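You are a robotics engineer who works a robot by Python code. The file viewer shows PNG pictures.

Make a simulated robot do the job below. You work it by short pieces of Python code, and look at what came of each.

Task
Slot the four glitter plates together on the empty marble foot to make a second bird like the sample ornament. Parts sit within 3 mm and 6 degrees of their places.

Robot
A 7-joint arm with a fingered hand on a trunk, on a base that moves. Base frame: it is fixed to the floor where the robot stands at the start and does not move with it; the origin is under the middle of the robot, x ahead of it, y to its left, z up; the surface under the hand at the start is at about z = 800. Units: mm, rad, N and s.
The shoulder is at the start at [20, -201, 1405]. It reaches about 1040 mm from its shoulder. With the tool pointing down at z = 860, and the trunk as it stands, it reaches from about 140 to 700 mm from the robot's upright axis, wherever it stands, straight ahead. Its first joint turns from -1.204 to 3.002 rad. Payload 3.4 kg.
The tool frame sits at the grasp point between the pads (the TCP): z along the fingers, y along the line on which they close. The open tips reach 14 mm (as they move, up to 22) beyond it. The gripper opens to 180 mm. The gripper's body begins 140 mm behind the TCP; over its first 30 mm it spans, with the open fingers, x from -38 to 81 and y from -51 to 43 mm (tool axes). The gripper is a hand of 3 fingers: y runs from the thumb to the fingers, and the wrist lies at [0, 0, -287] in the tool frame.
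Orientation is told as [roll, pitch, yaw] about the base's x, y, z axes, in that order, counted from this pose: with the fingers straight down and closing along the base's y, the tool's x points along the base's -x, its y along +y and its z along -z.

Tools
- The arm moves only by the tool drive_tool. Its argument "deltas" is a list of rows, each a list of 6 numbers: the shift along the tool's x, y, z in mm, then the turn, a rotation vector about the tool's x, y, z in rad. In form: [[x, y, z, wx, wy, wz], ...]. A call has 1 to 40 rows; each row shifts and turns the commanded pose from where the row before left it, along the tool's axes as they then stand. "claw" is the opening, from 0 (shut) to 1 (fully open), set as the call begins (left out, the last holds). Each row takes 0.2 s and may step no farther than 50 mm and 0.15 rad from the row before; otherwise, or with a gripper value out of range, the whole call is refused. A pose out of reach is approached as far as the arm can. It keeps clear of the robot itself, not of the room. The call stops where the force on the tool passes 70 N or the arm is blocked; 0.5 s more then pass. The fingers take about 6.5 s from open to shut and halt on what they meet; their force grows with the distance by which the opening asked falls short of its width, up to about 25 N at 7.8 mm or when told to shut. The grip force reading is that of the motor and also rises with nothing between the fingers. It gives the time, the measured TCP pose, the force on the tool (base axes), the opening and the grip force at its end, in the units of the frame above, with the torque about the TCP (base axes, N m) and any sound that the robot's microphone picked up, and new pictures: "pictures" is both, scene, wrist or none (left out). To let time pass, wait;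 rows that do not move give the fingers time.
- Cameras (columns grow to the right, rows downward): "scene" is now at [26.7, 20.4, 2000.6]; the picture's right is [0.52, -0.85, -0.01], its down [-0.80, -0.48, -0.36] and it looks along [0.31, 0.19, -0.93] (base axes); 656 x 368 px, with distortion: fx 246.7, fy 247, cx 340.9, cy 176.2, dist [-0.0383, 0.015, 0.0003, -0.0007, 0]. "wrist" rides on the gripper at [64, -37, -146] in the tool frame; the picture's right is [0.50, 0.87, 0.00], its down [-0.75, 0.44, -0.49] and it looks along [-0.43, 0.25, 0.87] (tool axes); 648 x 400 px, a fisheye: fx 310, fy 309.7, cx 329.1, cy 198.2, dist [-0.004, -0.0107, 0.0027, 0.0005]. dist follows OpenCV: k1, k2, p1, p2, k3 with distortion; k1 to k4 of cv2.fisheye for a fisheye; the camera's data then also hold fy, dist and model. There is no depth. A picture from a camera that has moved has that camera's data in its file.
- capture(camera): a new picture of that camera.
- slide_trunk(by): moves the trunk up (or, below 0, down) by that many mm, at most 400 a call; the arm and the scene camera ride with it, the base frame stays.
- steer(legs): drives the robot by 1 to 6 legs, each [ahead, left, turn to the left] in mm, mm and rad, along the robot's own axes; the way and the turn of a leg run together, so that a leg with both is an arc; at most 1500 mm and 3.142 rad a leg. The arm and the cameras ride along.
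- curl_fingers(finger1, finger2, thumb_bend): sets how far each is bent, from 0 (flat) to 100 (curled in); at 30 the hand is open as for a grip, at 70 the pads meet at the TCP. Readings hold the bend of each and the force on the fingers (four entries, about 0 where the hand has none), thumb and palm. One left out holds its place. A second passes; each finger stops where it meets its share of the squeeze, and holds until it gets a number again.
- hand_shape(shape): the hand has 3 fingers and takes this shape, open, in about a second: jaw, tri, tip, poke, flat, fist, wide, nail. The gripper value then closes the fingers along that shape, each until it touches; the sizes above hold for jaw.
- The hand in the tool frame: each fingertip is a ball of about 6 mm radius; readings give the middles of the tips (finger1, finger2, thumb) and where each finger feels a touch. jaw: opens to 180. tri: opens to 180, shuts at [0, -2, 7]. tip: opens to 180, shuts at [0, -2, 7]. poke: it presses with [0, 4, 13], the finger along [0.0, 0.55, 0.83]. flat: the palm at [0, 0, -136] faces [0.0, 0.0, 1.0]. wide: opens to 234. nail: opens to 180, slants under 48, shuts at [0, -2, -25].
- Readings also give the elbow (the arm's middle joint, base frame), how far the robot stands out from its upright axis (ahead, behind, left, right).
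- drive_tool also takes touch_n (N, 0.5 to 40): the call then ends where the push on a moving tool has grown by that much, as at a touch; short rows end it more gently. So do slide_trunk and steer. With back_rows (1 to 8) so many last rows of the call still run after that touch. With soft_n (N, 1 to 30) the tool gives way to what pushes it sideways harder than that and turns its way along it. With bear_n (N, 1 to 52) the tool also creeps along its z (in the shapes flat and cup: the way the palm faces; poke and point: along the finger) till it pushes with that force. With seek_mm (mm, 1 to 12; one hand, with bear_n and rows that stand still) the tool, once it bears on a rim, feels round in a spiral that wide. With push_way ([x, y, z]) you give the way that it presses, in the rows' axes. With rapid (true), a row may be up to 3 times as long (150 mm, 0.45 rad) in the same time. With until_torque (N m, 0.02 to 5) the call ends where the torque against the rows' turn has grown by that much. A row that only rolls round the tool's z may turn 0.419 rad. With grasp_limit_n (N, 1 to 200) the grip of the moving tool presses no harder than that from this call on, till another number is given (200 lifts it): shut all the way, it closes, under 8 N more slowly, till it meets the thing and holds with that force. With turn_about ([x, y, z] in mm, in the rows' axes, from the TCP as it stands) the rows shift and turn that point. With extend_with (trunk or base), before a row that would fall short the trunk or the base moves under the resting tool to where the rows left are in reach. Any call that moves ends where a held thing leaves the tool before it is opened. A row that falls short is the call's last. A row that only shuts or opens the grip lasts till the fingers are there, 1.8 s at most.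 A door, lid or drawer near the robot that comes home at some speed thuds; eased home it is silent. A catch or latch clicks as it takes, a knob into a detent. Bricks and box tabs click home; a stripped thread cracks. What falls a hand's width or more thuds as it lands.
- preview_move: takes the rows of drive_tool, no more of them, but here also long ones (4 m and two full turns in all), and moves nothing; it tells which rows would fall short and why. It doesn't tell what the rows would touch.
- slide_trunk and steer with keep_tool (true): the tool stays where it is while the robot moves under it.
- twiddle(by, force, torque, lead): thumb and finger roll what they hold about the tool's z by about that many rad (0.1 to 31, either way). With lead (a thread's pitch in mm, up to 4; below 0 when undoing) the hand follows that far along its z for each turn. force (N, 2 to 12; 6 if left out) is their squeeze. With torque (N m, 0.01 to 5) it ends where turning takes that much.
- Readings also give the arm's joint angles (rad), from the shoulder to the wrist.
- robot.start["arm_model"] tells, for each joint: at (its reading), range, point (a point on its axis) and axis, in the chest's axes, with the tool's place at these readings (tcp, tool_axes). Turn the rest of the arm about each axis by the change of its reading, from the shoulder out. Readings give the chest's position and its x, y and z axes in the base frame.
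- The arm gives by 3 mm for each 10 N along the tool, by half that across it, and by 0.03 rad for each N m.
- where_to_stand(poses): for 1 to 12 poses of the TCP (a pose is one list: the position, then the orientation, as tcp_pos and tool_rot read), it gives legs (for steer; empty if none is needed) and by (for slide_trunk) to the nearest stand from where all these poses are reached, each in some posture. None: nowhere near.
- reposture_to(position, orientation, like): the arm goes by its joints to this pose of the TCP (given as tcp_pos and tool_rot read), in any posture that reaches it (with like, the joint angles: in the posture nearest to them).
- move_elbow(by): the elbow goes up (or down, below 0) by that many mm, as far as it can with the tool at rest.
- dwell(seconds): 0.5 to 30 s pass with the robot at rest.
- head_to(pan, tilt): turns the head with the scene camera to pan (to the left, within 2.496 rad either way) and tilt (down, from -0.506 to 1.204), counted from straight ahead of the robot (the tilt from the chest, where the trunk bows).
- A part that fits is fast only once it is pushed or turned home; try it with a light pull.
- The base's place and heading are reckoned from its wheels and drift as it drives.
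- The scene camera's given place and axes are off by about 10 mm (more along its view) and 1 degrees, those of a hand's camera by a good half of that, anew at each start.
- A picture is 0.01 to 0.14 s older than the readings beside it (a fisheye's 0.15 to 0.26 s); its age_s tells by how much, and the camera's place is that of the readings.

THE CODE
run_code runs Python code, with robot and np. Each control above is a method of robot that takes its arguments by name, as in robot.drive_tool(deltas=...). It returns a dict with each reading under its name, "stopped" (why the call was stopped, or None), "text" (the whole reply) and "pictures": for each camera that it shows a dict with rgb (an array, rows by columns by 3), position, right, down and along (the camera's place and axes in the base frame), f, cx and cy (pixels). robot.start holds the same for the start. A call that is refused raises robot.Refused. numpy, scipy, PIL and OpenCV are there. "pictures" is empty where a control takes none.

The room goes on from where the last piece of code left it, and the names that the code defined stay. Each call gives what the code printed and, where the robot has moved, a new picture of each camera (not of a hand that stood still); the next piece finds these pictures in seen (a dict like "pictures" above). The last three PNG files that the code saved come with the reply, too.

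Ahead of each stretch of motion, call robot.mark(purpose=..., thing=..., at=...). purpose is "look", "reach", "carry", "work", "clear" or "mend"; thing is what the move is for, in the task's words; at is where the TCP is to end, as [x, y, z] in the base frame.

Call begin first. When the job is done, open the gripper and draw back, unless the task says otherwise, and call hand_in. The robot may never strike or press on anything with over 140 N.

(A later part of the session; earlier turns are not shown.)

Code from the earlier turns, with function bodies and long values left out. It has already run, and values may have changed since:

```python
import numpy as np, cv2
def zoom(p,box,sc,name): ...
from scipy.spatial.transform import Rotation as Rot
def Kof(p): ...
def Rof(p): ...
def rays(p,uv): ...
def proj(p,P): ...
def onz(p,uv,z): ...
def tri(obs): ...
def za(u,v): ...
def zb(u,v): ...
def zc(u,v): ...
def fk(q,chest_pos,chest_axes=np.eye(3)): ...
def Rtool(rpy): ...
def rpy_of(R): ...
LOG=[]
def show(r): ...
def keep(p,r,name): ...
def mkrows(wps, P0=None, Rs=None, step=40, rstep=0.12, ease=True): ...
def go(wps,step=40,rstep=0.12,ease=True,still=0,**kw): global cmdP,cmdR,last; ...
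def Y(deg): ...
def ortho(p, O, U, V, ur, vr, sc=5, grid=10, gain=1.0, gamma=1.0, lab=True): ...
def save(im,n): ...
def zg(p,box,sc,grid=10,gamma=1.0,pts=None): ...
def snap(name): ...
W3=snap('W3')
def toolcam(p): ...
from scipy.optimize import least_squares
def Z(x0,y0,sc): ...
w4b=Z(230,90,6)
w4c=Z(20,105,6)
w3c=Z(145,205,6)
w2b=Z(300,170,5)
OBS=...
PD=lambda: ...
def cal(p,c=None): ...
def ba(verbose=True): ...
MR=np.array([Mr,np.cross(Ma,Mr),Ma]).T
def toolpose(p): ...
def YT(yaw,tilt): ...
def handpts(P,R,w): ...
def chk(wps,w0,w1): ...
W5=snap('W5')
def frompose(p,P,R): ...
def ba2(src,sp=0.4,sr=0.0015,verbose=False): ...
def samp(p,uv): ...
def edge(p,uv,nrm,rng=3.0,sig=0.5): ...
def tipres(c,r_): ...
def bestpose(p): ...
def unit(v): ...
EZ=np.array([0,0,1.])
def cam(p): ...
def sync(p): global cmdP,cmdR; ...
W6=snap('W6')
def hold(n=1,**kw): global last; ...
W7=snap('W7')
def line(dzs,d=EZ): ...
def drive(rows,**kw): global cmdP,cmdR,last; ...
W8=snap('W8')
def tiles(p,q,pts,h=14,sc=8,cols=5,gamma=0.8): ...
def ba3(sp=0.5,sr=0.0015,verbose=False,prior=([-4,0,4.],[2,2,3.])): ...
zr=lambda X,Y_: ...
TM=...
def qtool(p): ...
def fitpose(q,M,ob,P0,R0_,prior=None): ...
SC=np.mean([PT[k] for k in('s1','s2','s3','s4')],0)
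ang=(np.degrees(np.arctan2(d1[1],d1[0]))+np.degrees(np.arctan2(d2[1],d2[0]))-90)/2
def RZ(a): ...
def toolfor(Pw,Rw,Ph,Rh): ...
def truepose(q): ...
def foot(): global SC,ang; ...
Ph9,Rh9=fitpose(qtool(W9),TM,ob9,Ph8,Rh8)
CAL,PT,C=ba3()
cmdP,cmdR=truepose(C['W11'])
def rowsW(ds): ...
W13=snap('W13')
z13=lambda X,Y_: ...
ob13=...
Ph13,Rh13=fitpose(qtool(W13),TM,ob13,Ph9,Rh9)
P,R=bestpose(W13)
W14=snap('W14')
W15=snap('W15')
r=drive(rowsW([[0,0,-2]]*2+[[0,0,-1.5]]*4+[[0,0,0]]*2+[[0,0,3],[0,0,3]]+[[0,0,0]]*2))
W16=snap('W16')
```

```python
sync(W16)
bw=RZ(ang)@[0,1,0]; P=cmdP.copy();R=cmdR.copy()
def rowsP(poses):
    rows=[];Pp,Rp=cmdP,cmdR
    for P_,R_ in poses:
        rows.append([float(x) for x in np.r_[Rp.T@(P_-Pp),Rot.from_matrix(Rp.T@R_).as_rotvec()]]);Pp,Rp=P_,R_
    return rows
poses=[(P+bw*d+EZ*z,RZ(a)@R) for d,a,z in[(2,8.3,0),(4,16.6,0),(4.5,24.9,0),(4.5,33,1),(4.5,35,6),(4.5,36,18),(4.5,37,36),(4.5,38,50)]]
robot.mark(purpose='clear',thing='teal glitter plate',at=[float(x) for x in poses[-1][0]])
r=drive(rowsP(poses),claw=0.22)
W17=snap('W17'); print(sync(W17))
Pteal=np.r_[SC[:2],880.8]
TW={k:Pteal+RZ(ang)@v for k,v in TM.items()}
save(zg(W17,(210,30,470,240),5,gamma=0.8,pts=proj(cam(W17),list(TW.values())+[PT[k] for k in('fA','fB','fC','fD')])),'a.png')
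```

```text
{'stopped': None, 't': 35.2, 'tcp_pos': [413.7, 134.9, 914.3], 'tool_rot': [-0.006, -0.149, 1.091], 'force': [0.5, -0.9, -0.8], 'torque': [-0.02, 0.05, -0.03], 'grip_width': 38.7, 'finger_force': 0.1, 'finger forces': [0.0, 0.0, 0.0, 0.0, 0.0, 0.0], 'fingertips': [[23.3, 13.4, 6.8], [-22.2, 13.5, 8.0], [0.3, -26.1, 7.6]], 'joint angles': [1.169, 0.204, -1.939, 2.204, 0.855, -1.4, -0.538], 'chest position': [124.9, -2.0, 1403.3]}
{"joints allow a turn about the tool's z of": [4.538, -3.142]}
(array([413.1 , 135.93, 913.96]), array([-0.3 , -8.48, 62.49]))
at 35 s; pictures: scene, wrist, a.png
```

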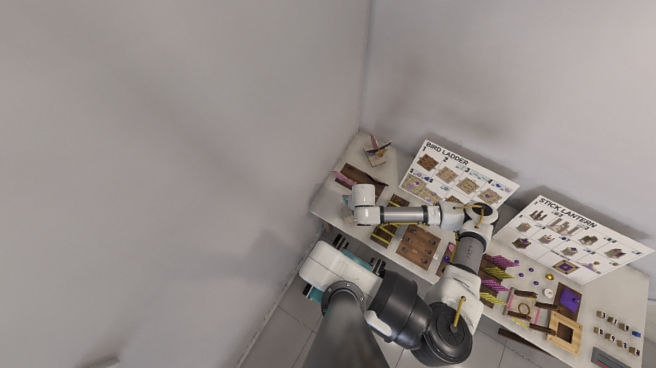

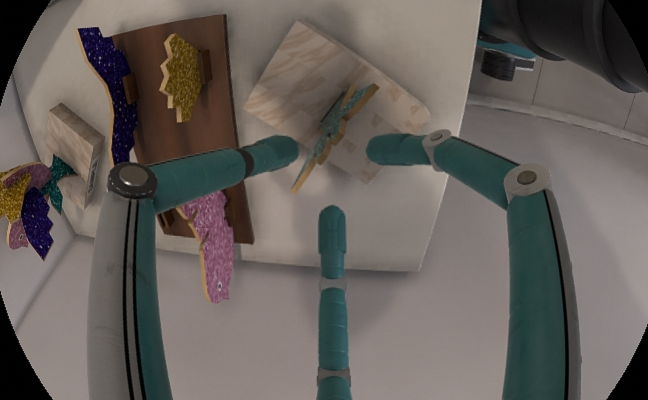

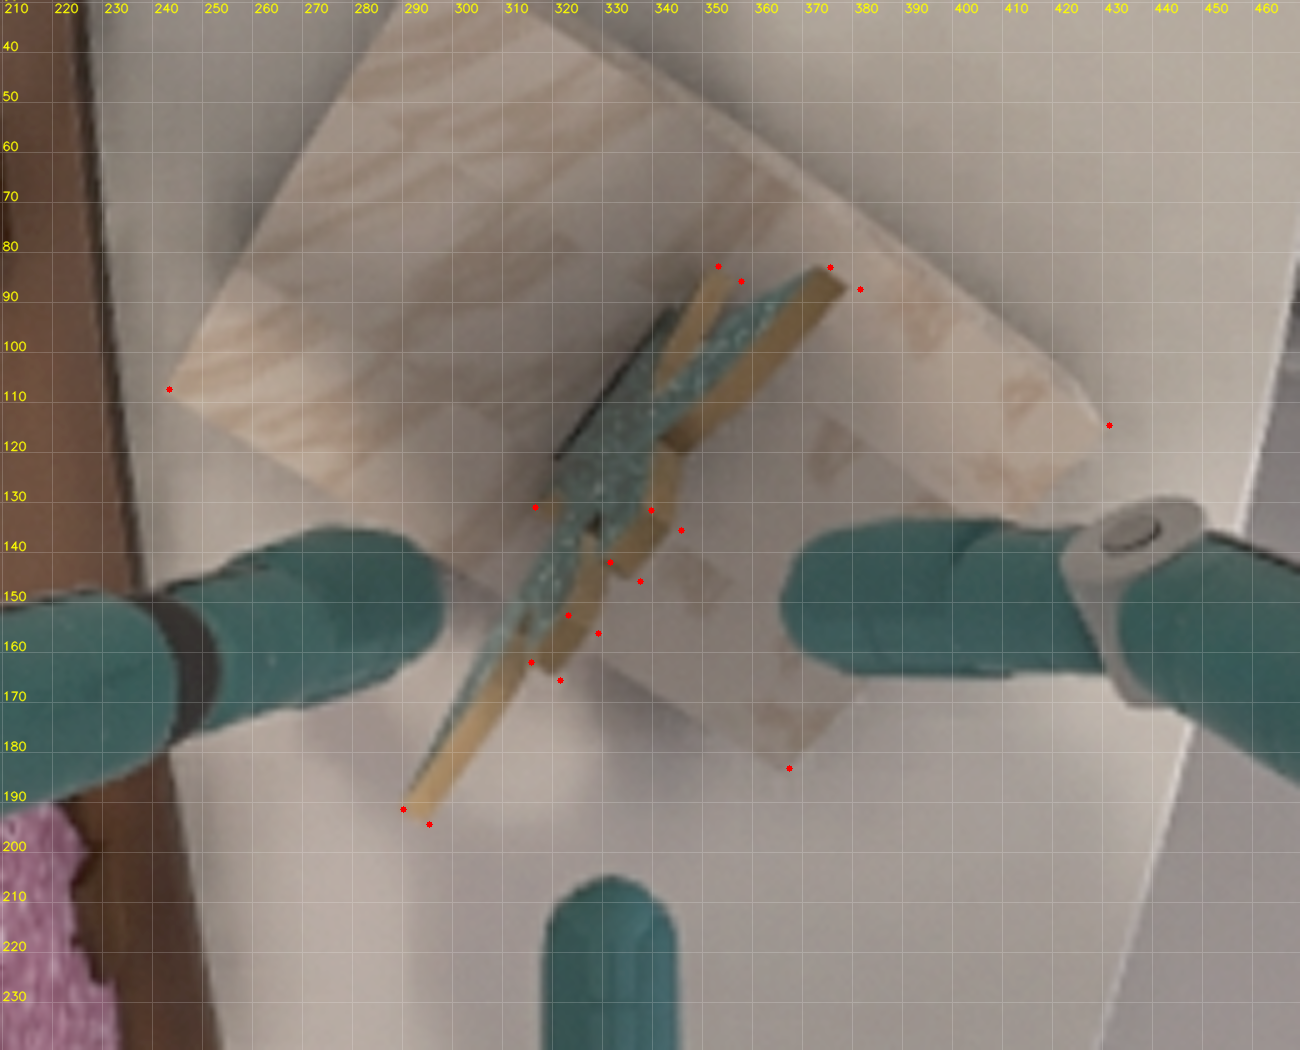

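```python
z17=Z(210,30,5)
OBS['fA']['W17']=z17(167,389);OBS['fB']['W17']=z17(785,771);OBS['fC']['W17']=z17(1107,429)
sel={k:PT[k] for k in('fA','fB','fC','fD','beakf','rc2','wRf','swL','sfC','sfB')}
im,b17=tiles(W17,cam(W17),sel);save(im,'b.png')
up=unit(np.r_[(PT['beakf']-PT['tailf'])[:2],0]);print(np.degrees(np.arctan2(up[1],up[0])),PT['tailf'],PT['tailb'],PT['beakf'])
Opf=np.r_[PT['tailf'][:2],0];Opb=np.r_[PT['tailb'][:2],0]
ims=[ortho(q,O,up,EZ,(-5,155),(795,900),4.5,gamma=g) for q,O,g in((C['W3'],Opf,.9),(cam(W16),Opf,.8),(C['W9'],Opf,.8),(cam(W7),Opb,.6))]
save(np.vstack([np.hstack(ims[:2]),np.hstack(ims[2:])]),'a.png')
ims=[ortho(q,O,up,EZ,(-5,105),(795,900),7,gamma=g) for q,O,g in((C['W3'],Opf,.9),(cam(W16),Opf,.8))]
save(np.hstack(ims),'c.png')
```

```text
91.13014798498499 [520.55 182.69 889.61] [524.51 182.93 889.56] [517.65 329.55 865.06]
at 35 s; pictures: b.png, a.png, c.png
```

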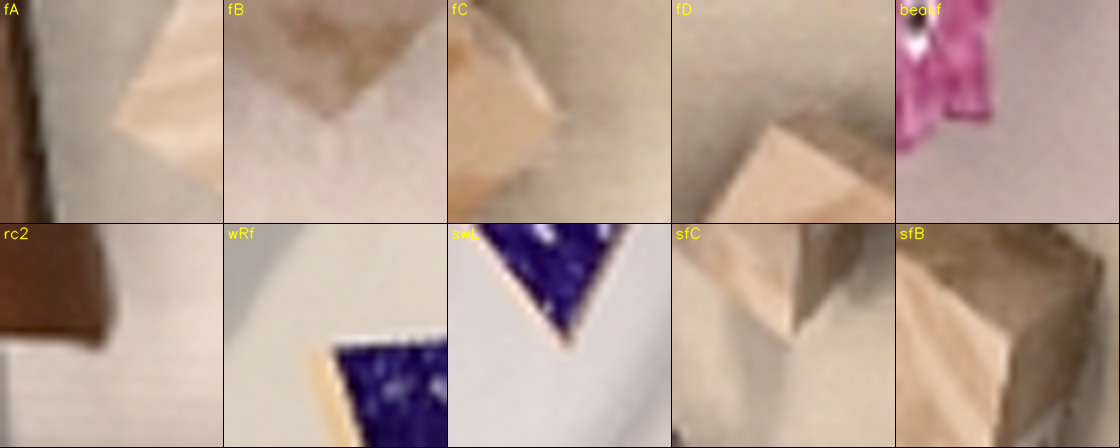

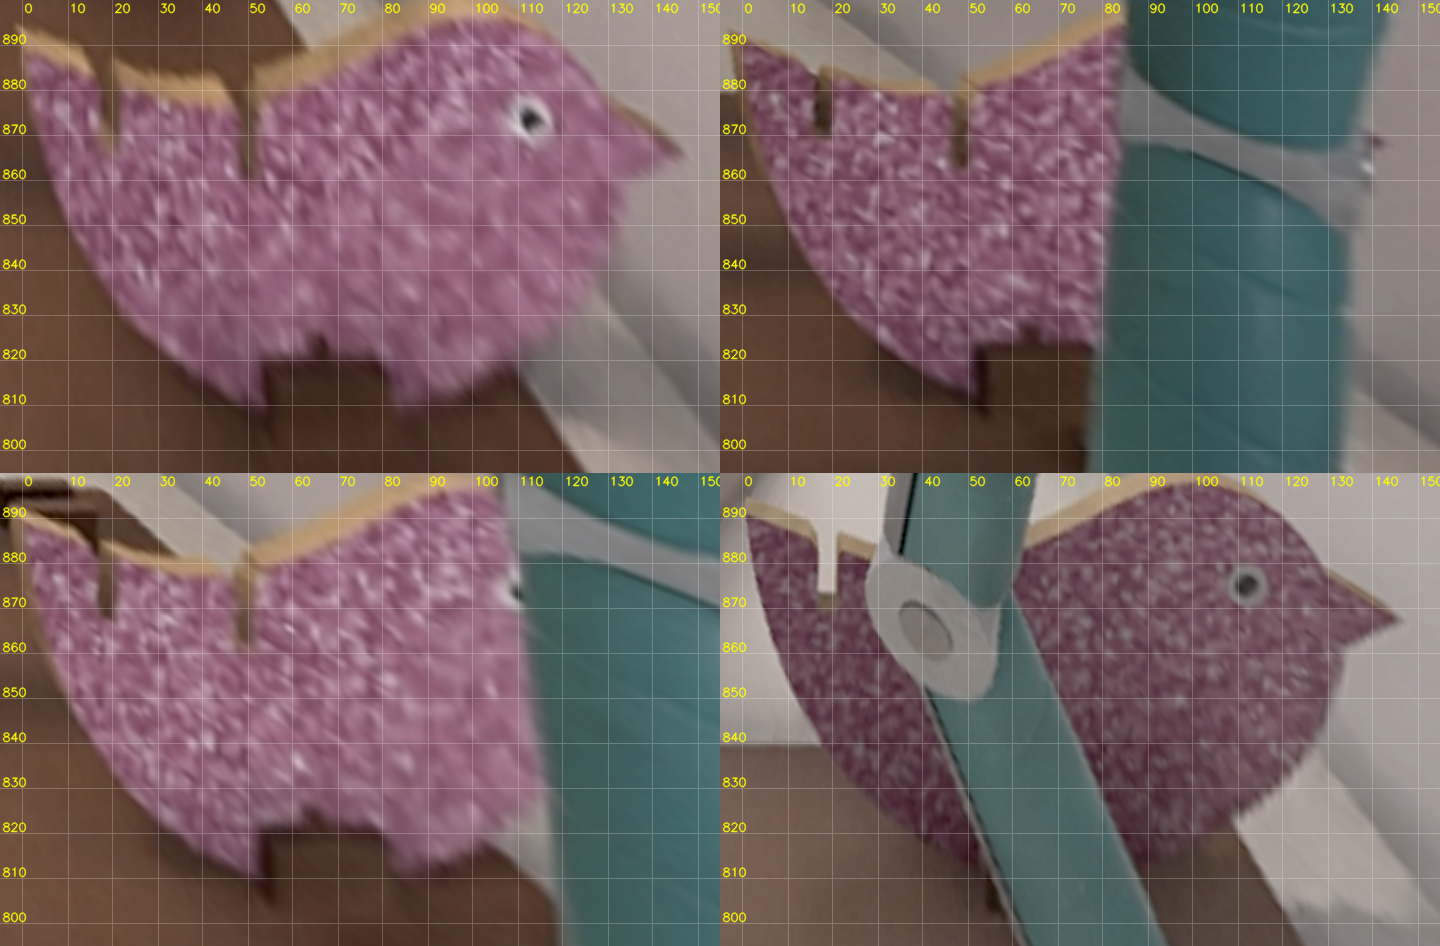

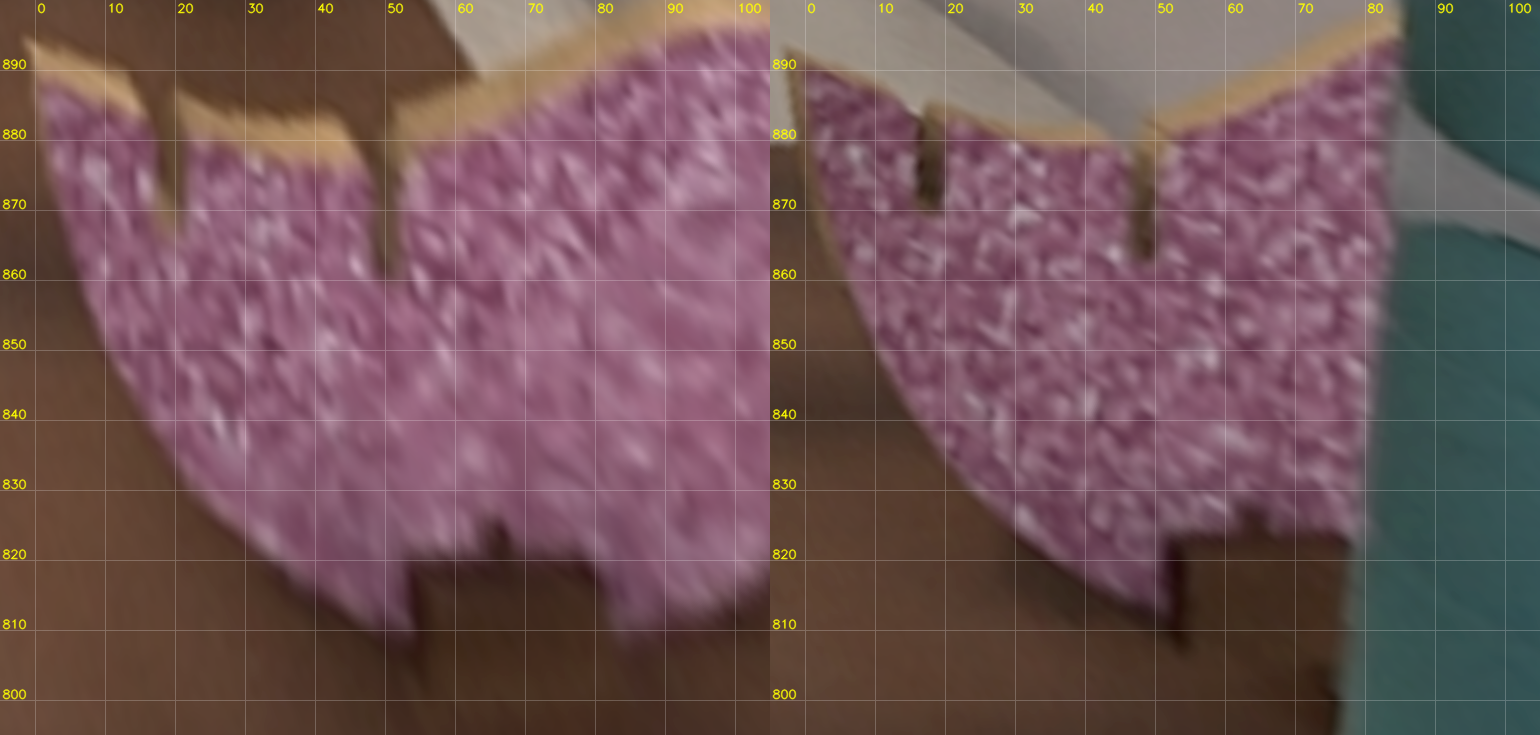

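```python
for k,v in {'fA':(112,126),'fB':(333,122),'fC':(563,120),'fD':(771,122),'beakf':(993,120),'rc2':(104,350),'wRf':(331,347),'swL':(565,341),'sfC':(791,345),'sfB':(1009,339),'sfB0':(1106,264)}.items(): OBS[k]['W17']=b17(*v)
def oc(q,O,a,z): return tuple(proj(q,O+up*a+EZ*z)[0])
q16=cam(W16);q7=cam(W7)
OBS['bslotf']={'W3':oc(C['W3'],Opf,66,826),'W16':oc(q16,Opf,63.7,827.6),'W9':oc(C['W9'],Opf,64.6,826.7)}
OBS['wslotf']={'W3':oc(C['W3'],Opf,50.4,859.7),'W16':oc(q16,Opf,48.4,862.6),'W9':oc(C['W9'],Opf,49.4,860.9)}
OBS['tslotf']={'W3':oc(C['W3'],Opf,19.3,866),'W16':oc(q16,Opf,18,869.7),'W9':oc(C['W9'],Opf,18.8,867.8)}
sel={k:PT[k] for k in('fC','fD','tailb','wRf','wLf','tabc','swR','rc2')}
im,b16=tiles(W16,q16,sel);save(im,'a.png')
eye=Opf+up*112.8+EZ*873.5
ims=[];bk=[]
for p in (W3,W17,W5,W6,W8):
    i1,k1=tiles(p,cam(p),{p['name']:eye+[2,0,0],'beak':PT['beakf']+[2,0,0]},cols=1);ims.append(i1);bk.append(k1)
save(np.hstack(ims),'b.png')
```

```text
at 35 s; pictures: a.png, b.png
```

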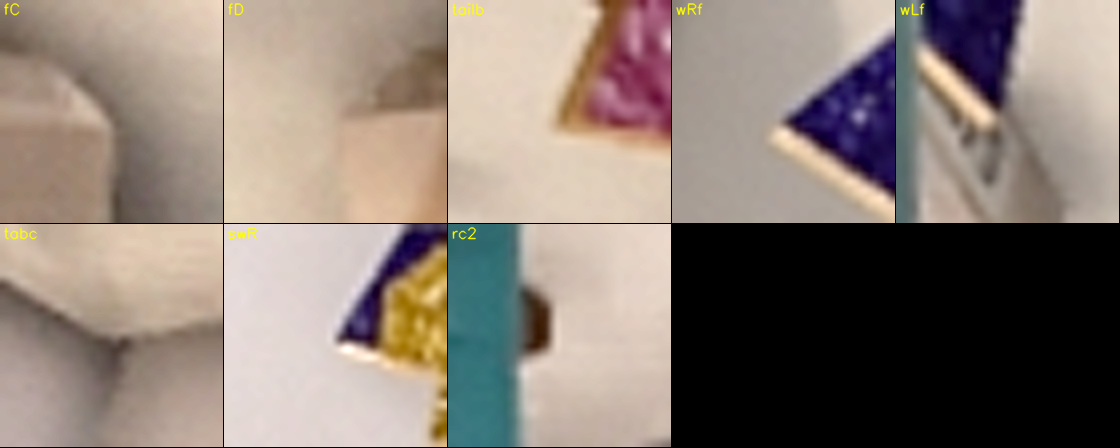

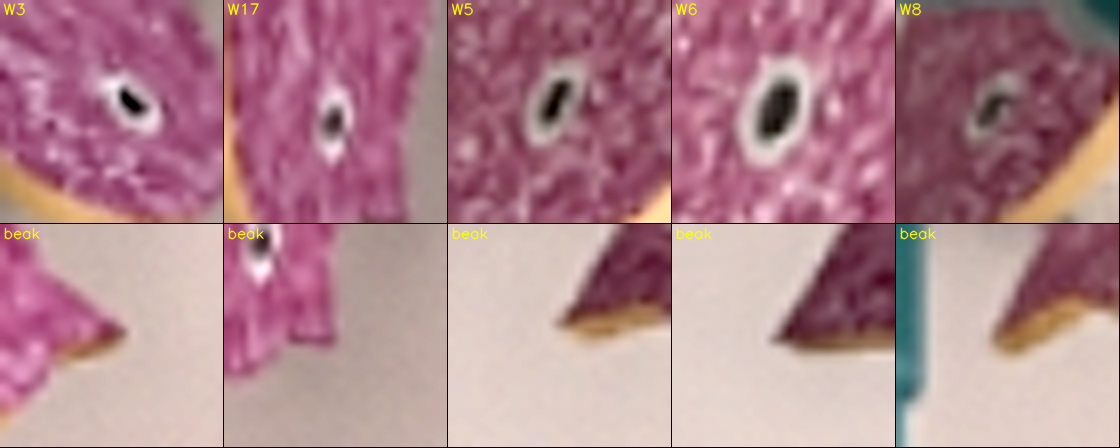

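```python
for k,v in {'fC':(114,130),'fD':(338,117),'tailb':(553,129),'wRf':(779,123),'wLf':(1002,119),'tabc':(119,340),'swR':(334,342)}.items(): OBS[k]['W16']=b16(*v)
OBS['eyef']={'W3':bk[0](131,102),'W17':bk[1](109,122)}
OBS['eyeb']={'W5':bk[2](109,103),'W6':bk[3](107,110),'W8':bk[4](97,108)}
OBS['beakb']={'W5':bk[2](108,324),'W6':bk[3](98,341),'W8':bk[4](95,343),'W4':w4b(905,938)}
OBS['beakf']['W8']=bk[4](114,357)
INT=np.zeros(3)
def cal(p,c=None,I=None):
    c=CAL if c is None else c; I=INT if I is None else I
    R=Rof(p); q=dict(p); q['position']=p['position']+R@c[:3]
    R2=R@Rot.from_rotvec(c[3:6]).as_matrix(); q['right'],q['down'],q['along']=R2.T
    q['f']=310*(1+I[0]);q['fy']=309.7*(1+I[0]);q['cx']=329.1+I[1];q['cy']=198.2+I[2]
    return q
def ba4(sp=0.7,sr=0.0015,verbose=False,prior=([-4,0,5.],[2,2,3.]),si=(0.01,2,2)):
    D=PD(); names=[n for n in OBS if len(OBS[n])>1]; ks=sorted(set(k for n in names for k in OBS[n]))
    base={k:bestpose(D[k]) for k in ks}
    X0=np.array([tri([(cam(D[k]),uv) for k,uv in OBS[n].items()])[0] for n in names]); m=9+6*len(ks)
    idx={k:[i for i,n in enumerate(names) if k in OBS[n]] for k in ks}; UV={k:np.array([OBS[names[i]][k] for i in idx[k]]) for k in ks}
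    def cams(x): return {k:cal(frompose(D[k],base[k][0]+x[9+6*j:12+6*j],Rot.from_rotvec(x[12+6*j:15+6*j]).as_matrix()@base[k][1]),x[:6],x[6:9]) for j,k in enumerate(ks)}
    def res(x):
        C=cams(x); X=x[m:].reshape(-1,3)
        out=[(MR@x[:3]-prior[0])/prior[1],x[3:6]/0.008,x[6:9]/si,(x[9:m].reshape(-1,6)/np.r_[[sp]*3,[sr]*3]).ravel()]
        for k in ks: out.append(((proj(C[k],X[idx[k]])-UV[k])/0.3).ravel())
        return np.concatenate(out)
    x0=np.r_[CAL,INT,np.zeros(m-9),X0.ravel()]; Sp=np.zeros((len(res(x0)),len(x0)),bool); Sp[:3,:3]=1; Sp[np.arange(m),np.arange(m)]=1; r0=m
    for j,k in enumerate(ks):
        for i in idx[k]:
            Sp[r0:r0+2,:9]=1;Sp[r0:r0+2,9+6*j:15+6*j]=1;Sp[r0:r0+2,m+3*i:m+3*i+3]=1;r0+=2
    from scipy.optimize._numdiff import approx_derivative
    o=least_squares(res,x0,jac=lambda x:approx_derivative(res,x,method='2-point',sparsity=Sp).toarray(),loss='soft_l1',f_scale=2,x_scale='jac')
    cov=np.linalg.inv(o.jac.T@o.jac)
    print('cost',round(o.cost,1),'cal',MR@o.x[:3],np.degrees(o.x[3:6]),'int',o.x[6:9]*[100,1,1],'sd',np.sqrt(np.diag(MR@cov[:3,:3]@MR.T)),np.sqrt(np.diag(cov))[6:9]*[100,1,1])
    C=cams(o.x); PT={n:o.x[m+3*i:m+3+3*i] for i,n in enumerate(names)}
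    if verbose:
        for j,k in enumerate(ks): print(' ',k,o.x[9+6*j:12+6*j],np.degrees(o.x[12+6*j:15+6*j]),'cam-tcp',toolpose(D[k])[0]-D[k]['tcp'])
        for n in names: print(n,PT[n],'max res',round(max(np.abs(proj(C[k],PT[n])[0]-uv).max() for k,uv in OBS[n].items()),1),len(OBS[n]))
    return o.x[:6],o.x[6:9],PT,C
_=ba4(si=(1e-5,1e-3,1e-3))
CAL,INT,PT,C=ba4(verbose=True);foot()
```

```text
cost 152.8 cal [-5.59  1.72  6.96] [-0.29  0.18  0.22] int [ 0.  0. -0.] sd [0.76 0.77 2.63] [0. 0. 0.]
cost 151.5 cal [-5.51  1.56  7.08] [-0.12  0.2   0.23] int [ 0.06 -0.04 -1.02] sd [0.77 0.79 2.65] [0.15 0.89 0.76]
  W11 [0.53 0.31 0.24] [ 0.02 -0.01  0.04] cam-tcp [-1.07  0.15  1.34]
  W16 [-0.28  0.03 -0.48] [ 0.   -0.    0.08] cam-tcp [-0.09 -0.5  -1.8 ]
  W17 [-0.42 -0.07 -0.41] [-0.02 -0.02 -0.04] cam-tcp [-1.2   2.06 -0.68]
  W2 [0.09 0.17 0.86] [ 0.08 -0.05  0.06] cam-tcp [-0.51  0.53 -0.53]
  W3 [ 0.03 -1.33  1.33] [-0.04  0.06  0.07] cam-tcp [ 0.49  0.98 -0.07]
  W4 [-0.28  0.03  0.31] [ 0.03 -0.    0.07] cam-tcp [-0.93  0.92 -0.16]
  W5 [ 0.42  0.72 -0.12] [-0.03  0.14 -0.19] cam-tcp [-1.15  2.89  0.37]
  W6 [ 0.53 -0.14 -0.21] [-0.05 -0.02 -0.08] cam-tcp [-1.23  0.22 -0.28]
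  W8 [-0.88 -0.59 -1.81] [ 0.07 -0.14 -0.11] cam-tcp [-0.61  0.68 -1.19]
  W9 [0.19 0.59 0.05] [-0.01  0.02  0.03] cam-tcp [ 0.25  0.91 -1.11]
fA [487.86 134.36 823.66] max res 0.7 7
fB [385.83 198.34 822.82] max res 0.5 7
fD [444.9   66.48 823.46] max res 0.8 9
s1 [426.59 143.9  823.44] max res 0.4 6
s2 [420.78 147.31 823.63] max res 0.6 7
s3 [404.33 121.29 823.43] max res 0.7 7
s4 [410.45 117.49 823.44] max res 0.7 6
rc2 [500.75 299.   809.56] max res 0.5 4
leafRf [599.49 217.44 883.63] max res 0.4 5
leafLf [598.18 305.07 883.4 ] max res 0.6 5
tailb [524.35 183.29 891.55] max res 0.5 8
beakf [517.84 329.46 866.95] max res 1.0 7
wRf [602.34  45.61 867.9 ] max res 0.2 5
wLf [599.9  181.61 867.5 ] max res 0.5 7
sfA [738.36 122.69 818.4 ] max res 0.2 2
sfA0 [731.97 121.86 803.29] max res 0.5 3
sfB [669.4  170.   823.72] max res 0.1 3
sfB0 [670.94 170.95 799.93] max res 0.1 3
sfC [740.17 265.51 824.48] max res 0.4 4
swL [670.58 219.35 944.51] max res 1.0 7
swR [779.38 138.27 944.06] max res 0.1 4
tabc [832.37 344.4  800.98] max res 1.2 6
leafRb [603.59 217.44 883.44] max res 0.4 3
leafLb [602.22 305.48 882.8 ] max res 0.1 3
tailf [520.49 183.02 891.65] max res 0.6 5
fD0 [444.88  66.57 801.62] max res 0.2 2
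shRb [603.4  237.02 826.29] max res 0.4 3
shRf [599.23 237.43 825.19] max res 0.2 3
pRob [602.54 249.17 889.95] max res 0.4 3
pRof [598.68 249.35 889.79] max res 0.7 3
pRib [602.99 256.96 890.1 ] max res 0.7 3
pRif [599.09 257.09 889.88] max res 0.6 3
pLob [602.74 272.98 890.01] max res 0.5 3
pLof [598.55 273.31 889.68] max res 0.6 4
fC [343.31 130.12 824.89] max res 0.3 5
bslotf [520.48 249.63 826.27] max res 0.3 3
wslotf [519.12 232.36 862.96] max res 0.4 3
tslotf [518.52 200.75 871.14] max res 0.4 3
eyef [519.45 296.34 874.34] max res 0.4 2
eyeb [522.59 294.48 875.75] max res 0.4 3
beakb [521.47 329.97 866.59] max res 0.5 4
foot [415.51 132.41 823.6 ] 57.89491835241421 [343.31 130.12 824.89]
at 35 s; pictures: none, as the robot has not moved
```

```python
print([(l['tcp_pos'][1],l['stands out'][2]) for l in LOG[:7]])
ob17={'leafRb':z17(818,264),'leafRf':z17(850,286),'leafLb':z17(401,808),'leafLf':z17(427,823),'shRb':z17(715,266),'shRf':z17(738,281),'pRib':z17(603,562),'pRif':z17(632,580),'pLob':z17(526,661),'pLof':z17(554,678),'pRof':z17(673,529)}
Pteal,Rteal=fitpose(C['W17'],TM,ob17,Pteal,RZ(ang));print(Pteal,np.degrees(Rot.from_matrix(RZ(ang).T@Rteal).as_rotvec()))
cmdP,cmdR=truepose(C['W17'])
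Rg=YT(91,3)
robot.mark(purpose='reach',thing='pink glitter plate',at=[522,257,874])
r=go([([440,165,935],YT(70,7)),([505,240,935],YT(88,3)),([520,257,916],Rg)],step=30,rstep=0.13,claw=0.18,grasp_limit_n=8)
W18=snap('W18'); print(sync(W18))
sel={k:PT[k] for k in('fA','fB','fD','tailb','beakb','eyeb','wslotf','tslotf','wLf','swL')}
im,b18=tiles(W18,cam(W18),sel);save(im,'b.png')
save(zg(W18,(250,20,450,260),5,gamma=0.8),'a.png')
```

```text
[(-21.3, 239.0), (150.6, 239.0), (206.5, 289.0), (256.7, 313.0), (260.8, 319.0), (260.8, 309.0), (260.2, 306.0)]
cost 1.8 sd [0.06 0.16 0.33] [0.16 0.16 0.12] {'leafRb': (0.2, 0.2), 'leafRf': (-0.2, 0.1), 'leafLb': (0.0, 0.1), 'leafLf': (0.0, 0.1), 'shRb': (0.0, -0.1), 'shRf': (-0.0, -0.0), 'pRib': (-0.0, -0.3), 'pRif': (0.1, -0.2), 'pLob': (-0.1, 0.1), 'pLof': (0.0, 0.2), 'pRof': (-0.1, -0.1)}
[415.3  132.54 881.23] [0.39 0.33 0.45]
{'stopped': None, 't': 37.2, 'tcp_pos': [520.9, 256.6, 917.1], 'tool_rot': [0.003, -0.047, 1.59], 'force': [-0.7, 1.6, 0.6], 'torque': [-0.05, -0.01, 0.02], 'grip_width': 32.7, 'finger_force': 0.1, 'finger forces': [0.0, 0.0, 0.0, 0.0, 0.0, 0.0], 'fingertips': [[20.6, 12.1, 7.5], [-18.8, 11.5, 7.7], [0.1, -22.2, 6.9]], 'joint angles': [1.286, -0.147, -1.841, 1.576, 1.271, -1.307, -1.365], 'chest position': [125.3, -0.4, 1403.5]}
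{"joints allow a turn about the tool's z of": [5.061, -1.571]}
(array([520.3 , 256.75, 916.37]), array([ 0.2 , -2.7 , 91.08]))
at 37 s; pictures: scene, wrist, b.png, a.png
```

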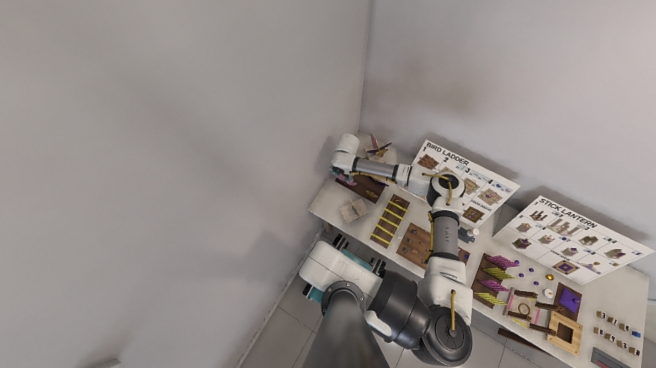

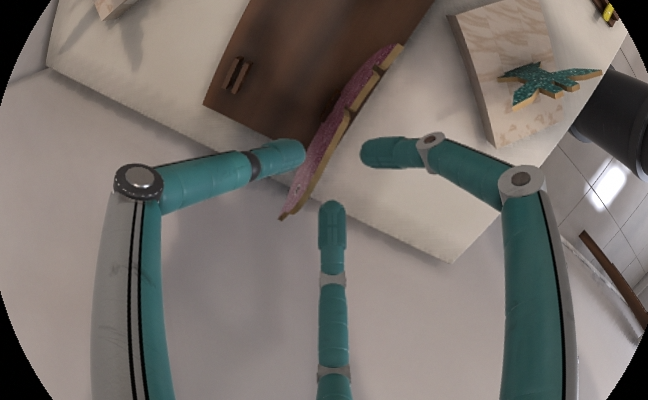

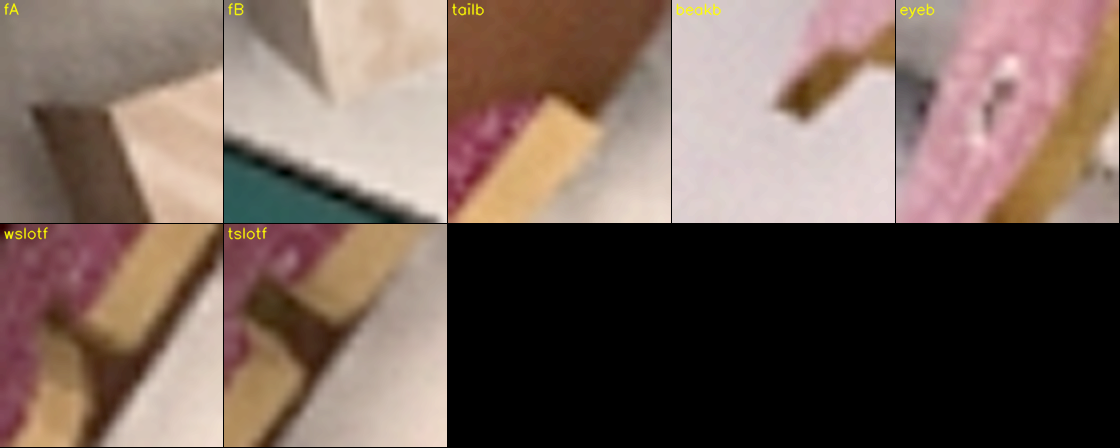

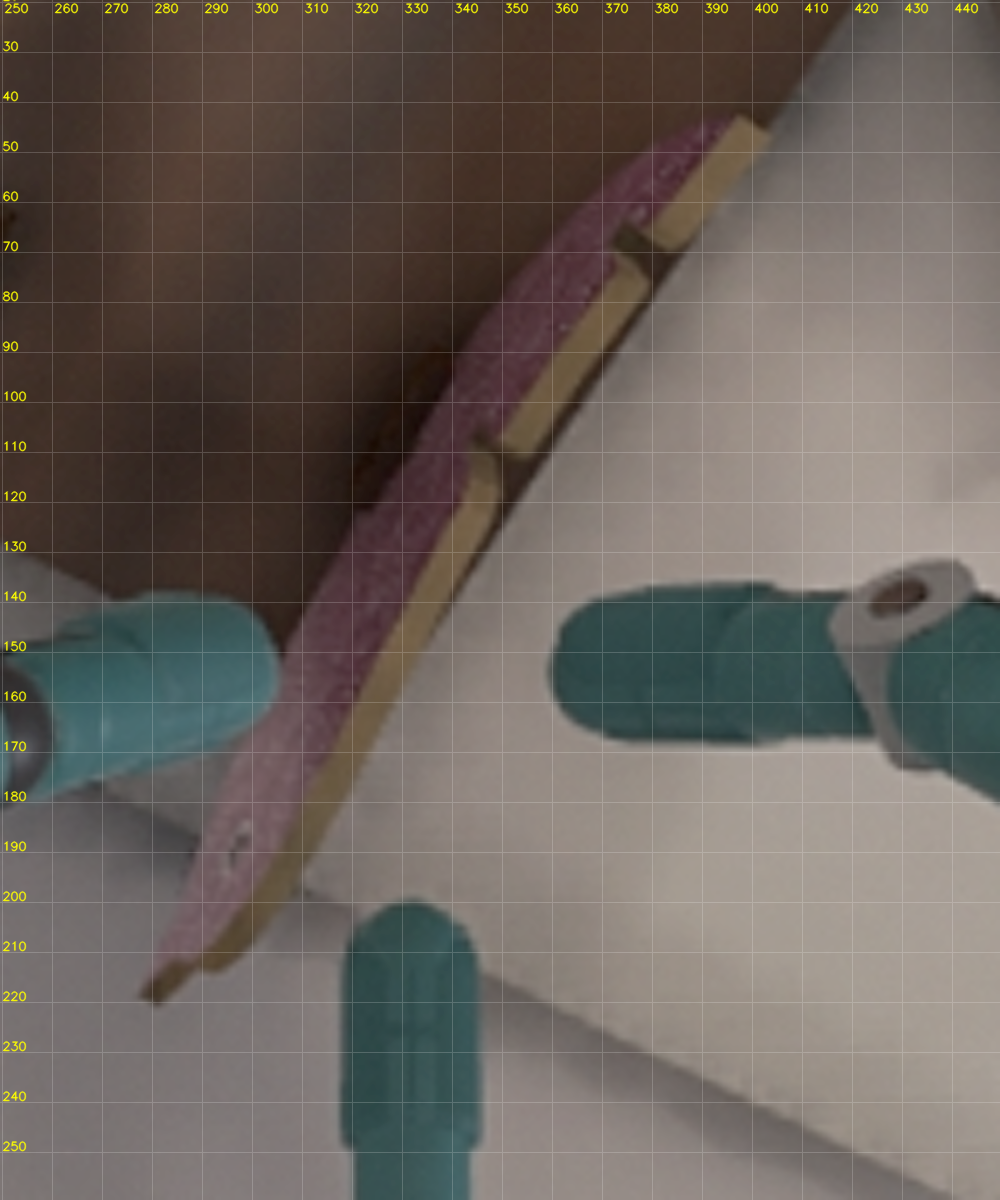

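```python
for k,v in {'fA':(108,108),'fB':(333,109),'tailb':(551,95),'tailf':(604,127),'beakb':(773,107),'beakf':(803,124),'eyeb':(995,102)}.items(): OBS[k]['W18']=b18(*v)
CAL,INT,PT,C=ba4()
cmdP,cmdR=truepose(C['W18']);print(cmdP)
tl=(PT['tailb']+PT['tailf'])/2;bk_=(PT['beakb']+PT['beakf'])/2;up=unit(np.r_[(bk_-tl)[:2],0]);ya=np.degrees(np.arctan2(up[1],up[0]));print(tl,bk_,ya)
G=np.r_[tl[:2],867]+up*74
Rg=YT(ya,3);Pg=G-Rg@[0,1.0,7];print(Pg)
r=go([(Pg+[-1.5,0,12],Rg),(Pg,Rg)],step=12,rstep=0.04)
W19=snap('W19'); print(bestpose(W19)[0])
r=robot.curl_fingers(finger1=67,finger2=67,thumb_bend=74);last=r;show(r);print(r['bend'])
W20=snap('W20')
save(np.hstack([zg(p,(250,40,430,300),4,gamma=0.8) for p in(W19,W20)]),'a.png')
```

```text
cost 159.2 cal [-5.91  1.59  7.11] [-0.13  0.29  0.23] int [ 0.07  0.23 -1.01] sd [0.73 0.74 2.58] [0.15 0.88 0.76]
[519.12 257.05 916.11]
[522.59 183.39 891.73] [519.96 330.07 866.9 ] 91.02738443785941
[522.27 257.03 873.99]
{'stopped': None, 't': 38.5, 'tcp_pos': [522.8, 257.2, 874.1], 'tool_rot': [-0.004, -0.054, 1.589], 'force': [0.5, -1.0, 0.0], 'torque': [0.03, 0.02, -0.01], 'grip_width': 32.7, 'finger_force': 0.2, 'finger forces': [0.1, 0.0, 0.0, 0.1, 0.1, 0.0], 'fingertips': [[20.6, 12.1, 7.5], [-18.8, 11.5, 7.7], [0.1, -22.2, 6.9]], 'joint angles': [1.223, -0.159, -1.892, 1.503, 1.215, -1.25, -1.391], 'chest position': [125.3, -0.6, 1403.5]}
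{"joints allow a turn about the tool's z of": [5.061, -1.571]}
[523.39 258.05 874.07]
{'stopped': None, 't': 39.9, 'tcp_pos': [523.0, 257.1, 874.0], 'tool_rot': [-0.006, -0.054, 1.587], 'force': [0.9, 0.0, -0.5], 'torque': [0.01, 0.02, -0.01], 'grip_width': 3.2, 'finger_force': 3.3, 'finger forces': [1.7, 1.3, 0.0, 0.0, 2.9, 0.1], 'fingertips': [[12.4, 7.5, 6.9], [-12.0, 7.8, 7.7], [-0.1, -6.0, 5.3]], 'joint angles': [1.223, -0.159, -1.892, 1.504, 1.215, -1.248, -1.389], 'chest position': [125.2, -0.6, 1403.5]}
{'mean force': [-0.2, 0.05, 0.08], 'touch': [[11.0, 2.3, 7.5], [-12.0, 3.5, 8.2], [-0.4, -0.9, 4.7]]}
[67.0, 67.0, 69.0]
at 40 s; pictures: scene, wrist, a.png
```

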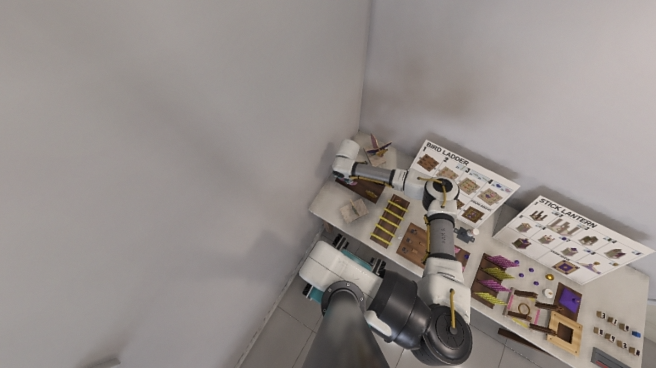

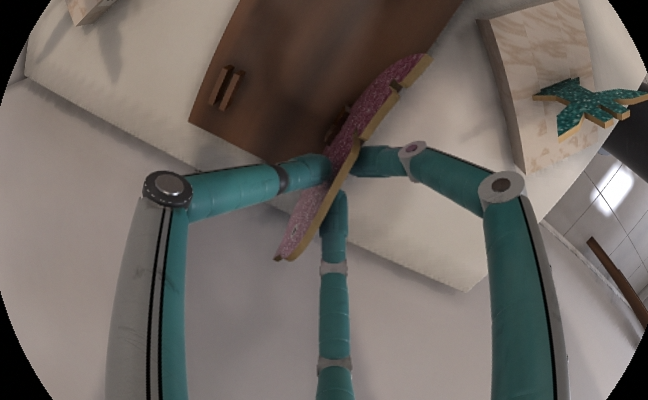

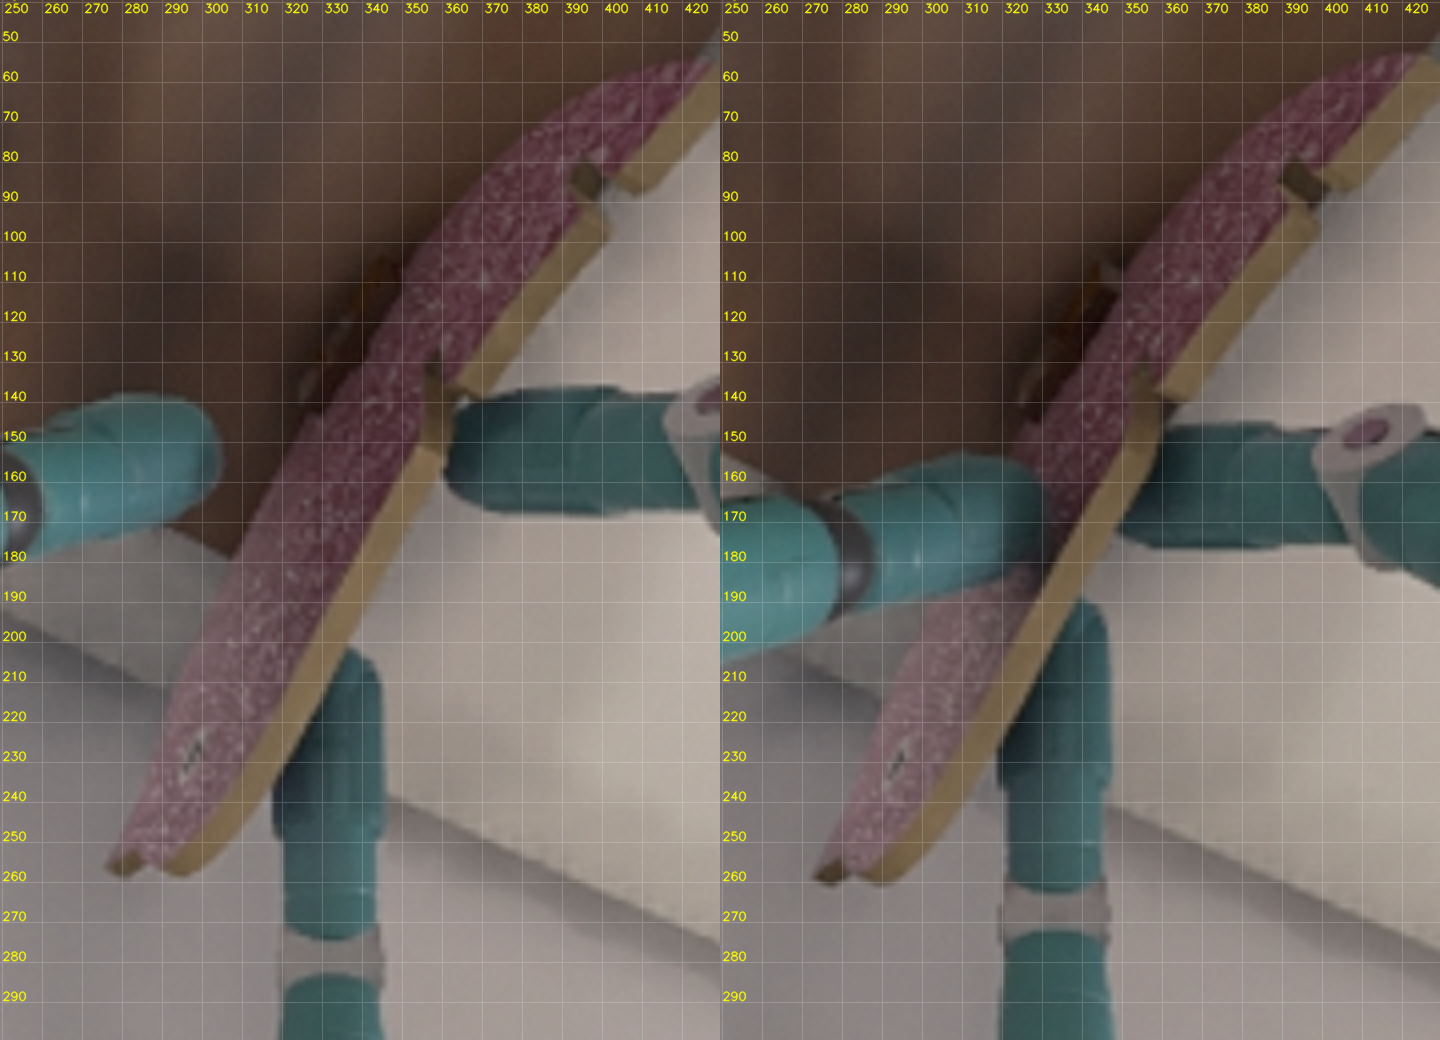

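```python
sync(W20)
robot.mark(purpose='carry',thing='pink glitter plate',at=[409,137,935])
r=drive(rowsW([[0,0,d] for d in(3,5,7,10,12,8)]))
W21=snap('W21'); print(sync(W21),r['bend'])
save(np.hstack([zg(p,(260,40,440,300),4,gamma=0.8) for p in(W20,W21)]),'a.png')
```

```text
{'stopped': None, 't': 41.6, 'tcp_pos': [524.2, 255.2, 918.7], 'tool_rot': [-0.006, -0.054, 1.589], 'force': [0.8, 0.3, 0.0], 'torque': [-0.02, 0.01, -0.01], 'grip_width': 2.1, 'finger_force': 4.3, 'finger forces': [2.3, 2.2, 0.0, 0.0, 4.6, 0.0], 'fingertips': [[10.9, 6.4, 7.5], [-11.8, 5.9, 9.1], [0.6, -7.1, 7.2]], 'joint angles': [1.292, -0.141, -1.843, 1.583, 1.264, -1.3, -1.361], 'chest position': [127.0, -1.2, 1404.7]}
{'touch': [[10.1, 2.7, 7.9], [-12.0, 0.9, 7.9], [0.2, -1.5, 7.1]], "joints allow a turn about the tool's z of": [5.061, -1.571]}
(array([524.4 , 256.44, 918.91]), array([-0.34, -3.11, 91.06])) [67.0, 67.0, 69.0]
at 42 s; pictures: scene, wrist, a.png
```

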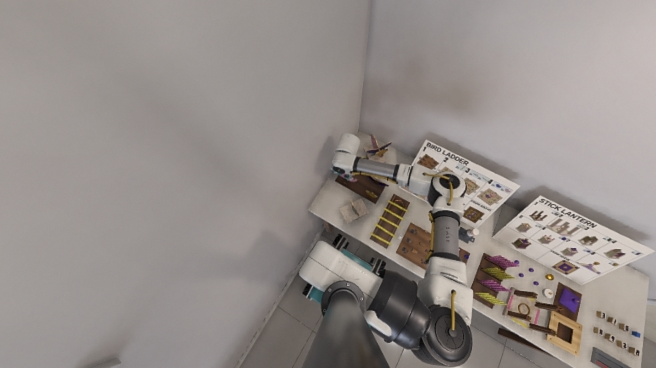

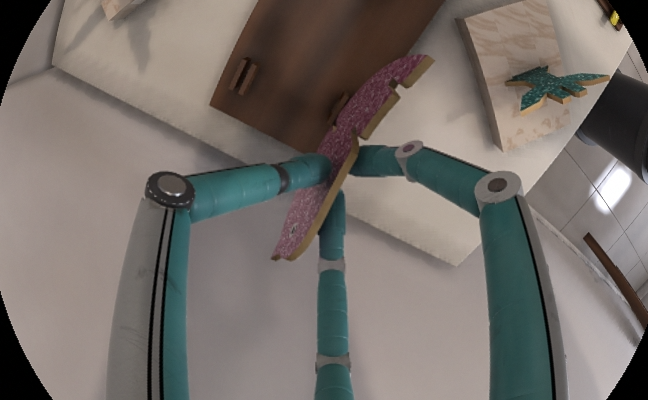

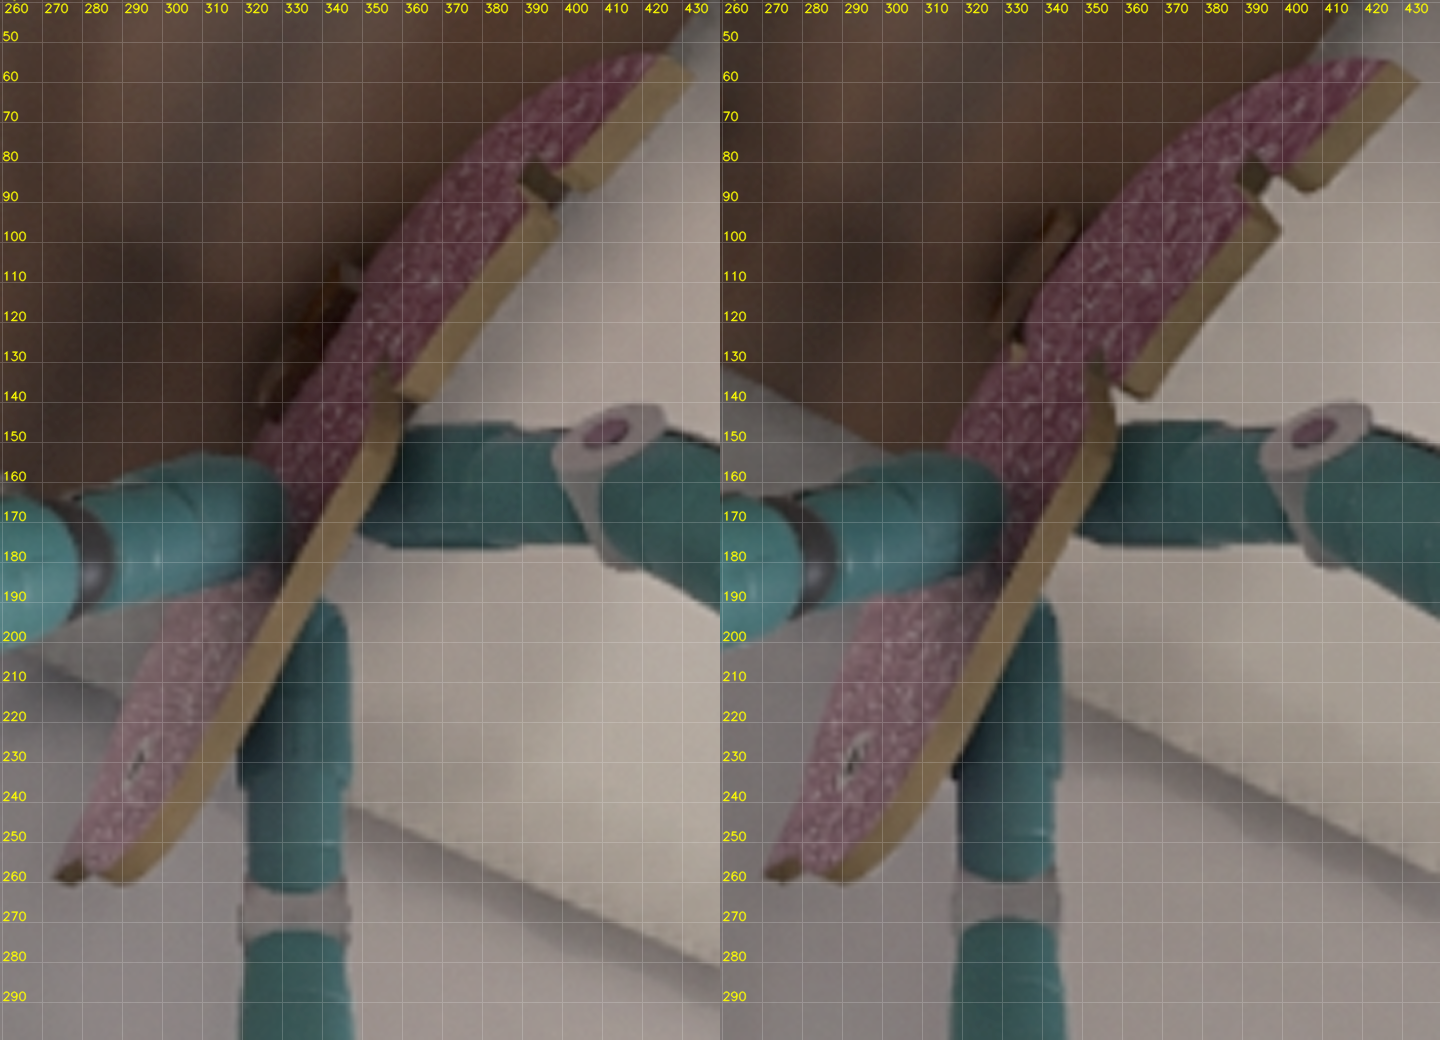

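```python
nb=np.cross(EZ,up)   # front (+b) direction
Op=np.r_[tl[:2],0]
def onplane(q,uv,O,n):
    d=rays(q,uv);t=((O-q['position'])@n)/(d@n);return q['position']+d*t[:,None]
for n in('bslotf','wslotf','tslotf','eyef','eyeb'):
    for k,uv in OBS[n].items():
        X=onplane(C[k],uv,Op+nb*(2 if n[-1]=='f' else -2),nb)[0];print(n,k,round((X-Op)@up,1),round(X[2],1))
ims=[ortho(C[k],Op+nb*b,up,EZ,(-5,155),(795,900),4.5,gamma=g) for k,b,g in(('W3',2,.9),('W16',2,.8),('W5',-2,.6),('W8',-2,.6))]
save(np.vstack([np.hstack(ims[:2]),np.hstack(ims[2:])]),'a.png')
def panel(p,g=0.75): return np.vstack([np.hstack([zg(p,(375,45,440,105),10,gamma=g),zg(p,(315,105,380,165),10,gamma=g)]),np.hstack([zg(p,(255,220,320,270),10,gamma=g),np.zeros((500,650,3),np.uint8)])])
def pan(X,Y_):
    if Y_>=600: return Z(255,220,10)(X,Y_-600)
    return Z(375,45,10)(X,Y_) if X<650 else Z(315,105,10)(X-650,Y_)
save(panel(W19),'b.png');save(panel(W21),'c.png')
```

```text
bslotf W3 65.8 828.2
bslotf W16 64.9 827.8
bslotf W9 64.9 828.4
wslotf W3 50.1 862.0
wslotf W16 49.4 863.0
wslotf W9 49.6 862.7
tslotf W3 19.0 868.4
tslotf W16 18.8 870.2
tslotf W9 19.0 869.7
eyef W3 112.2 875.5
eyef W17 110.3 876.7
eyeb W5 111.2 876.0
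eyeb W6 111.4 875.7
eyeb W8 111.9 874.9
eyeb W18 111.6 874.9
at 42 s; pictures: a.png, b.png, c.png
```

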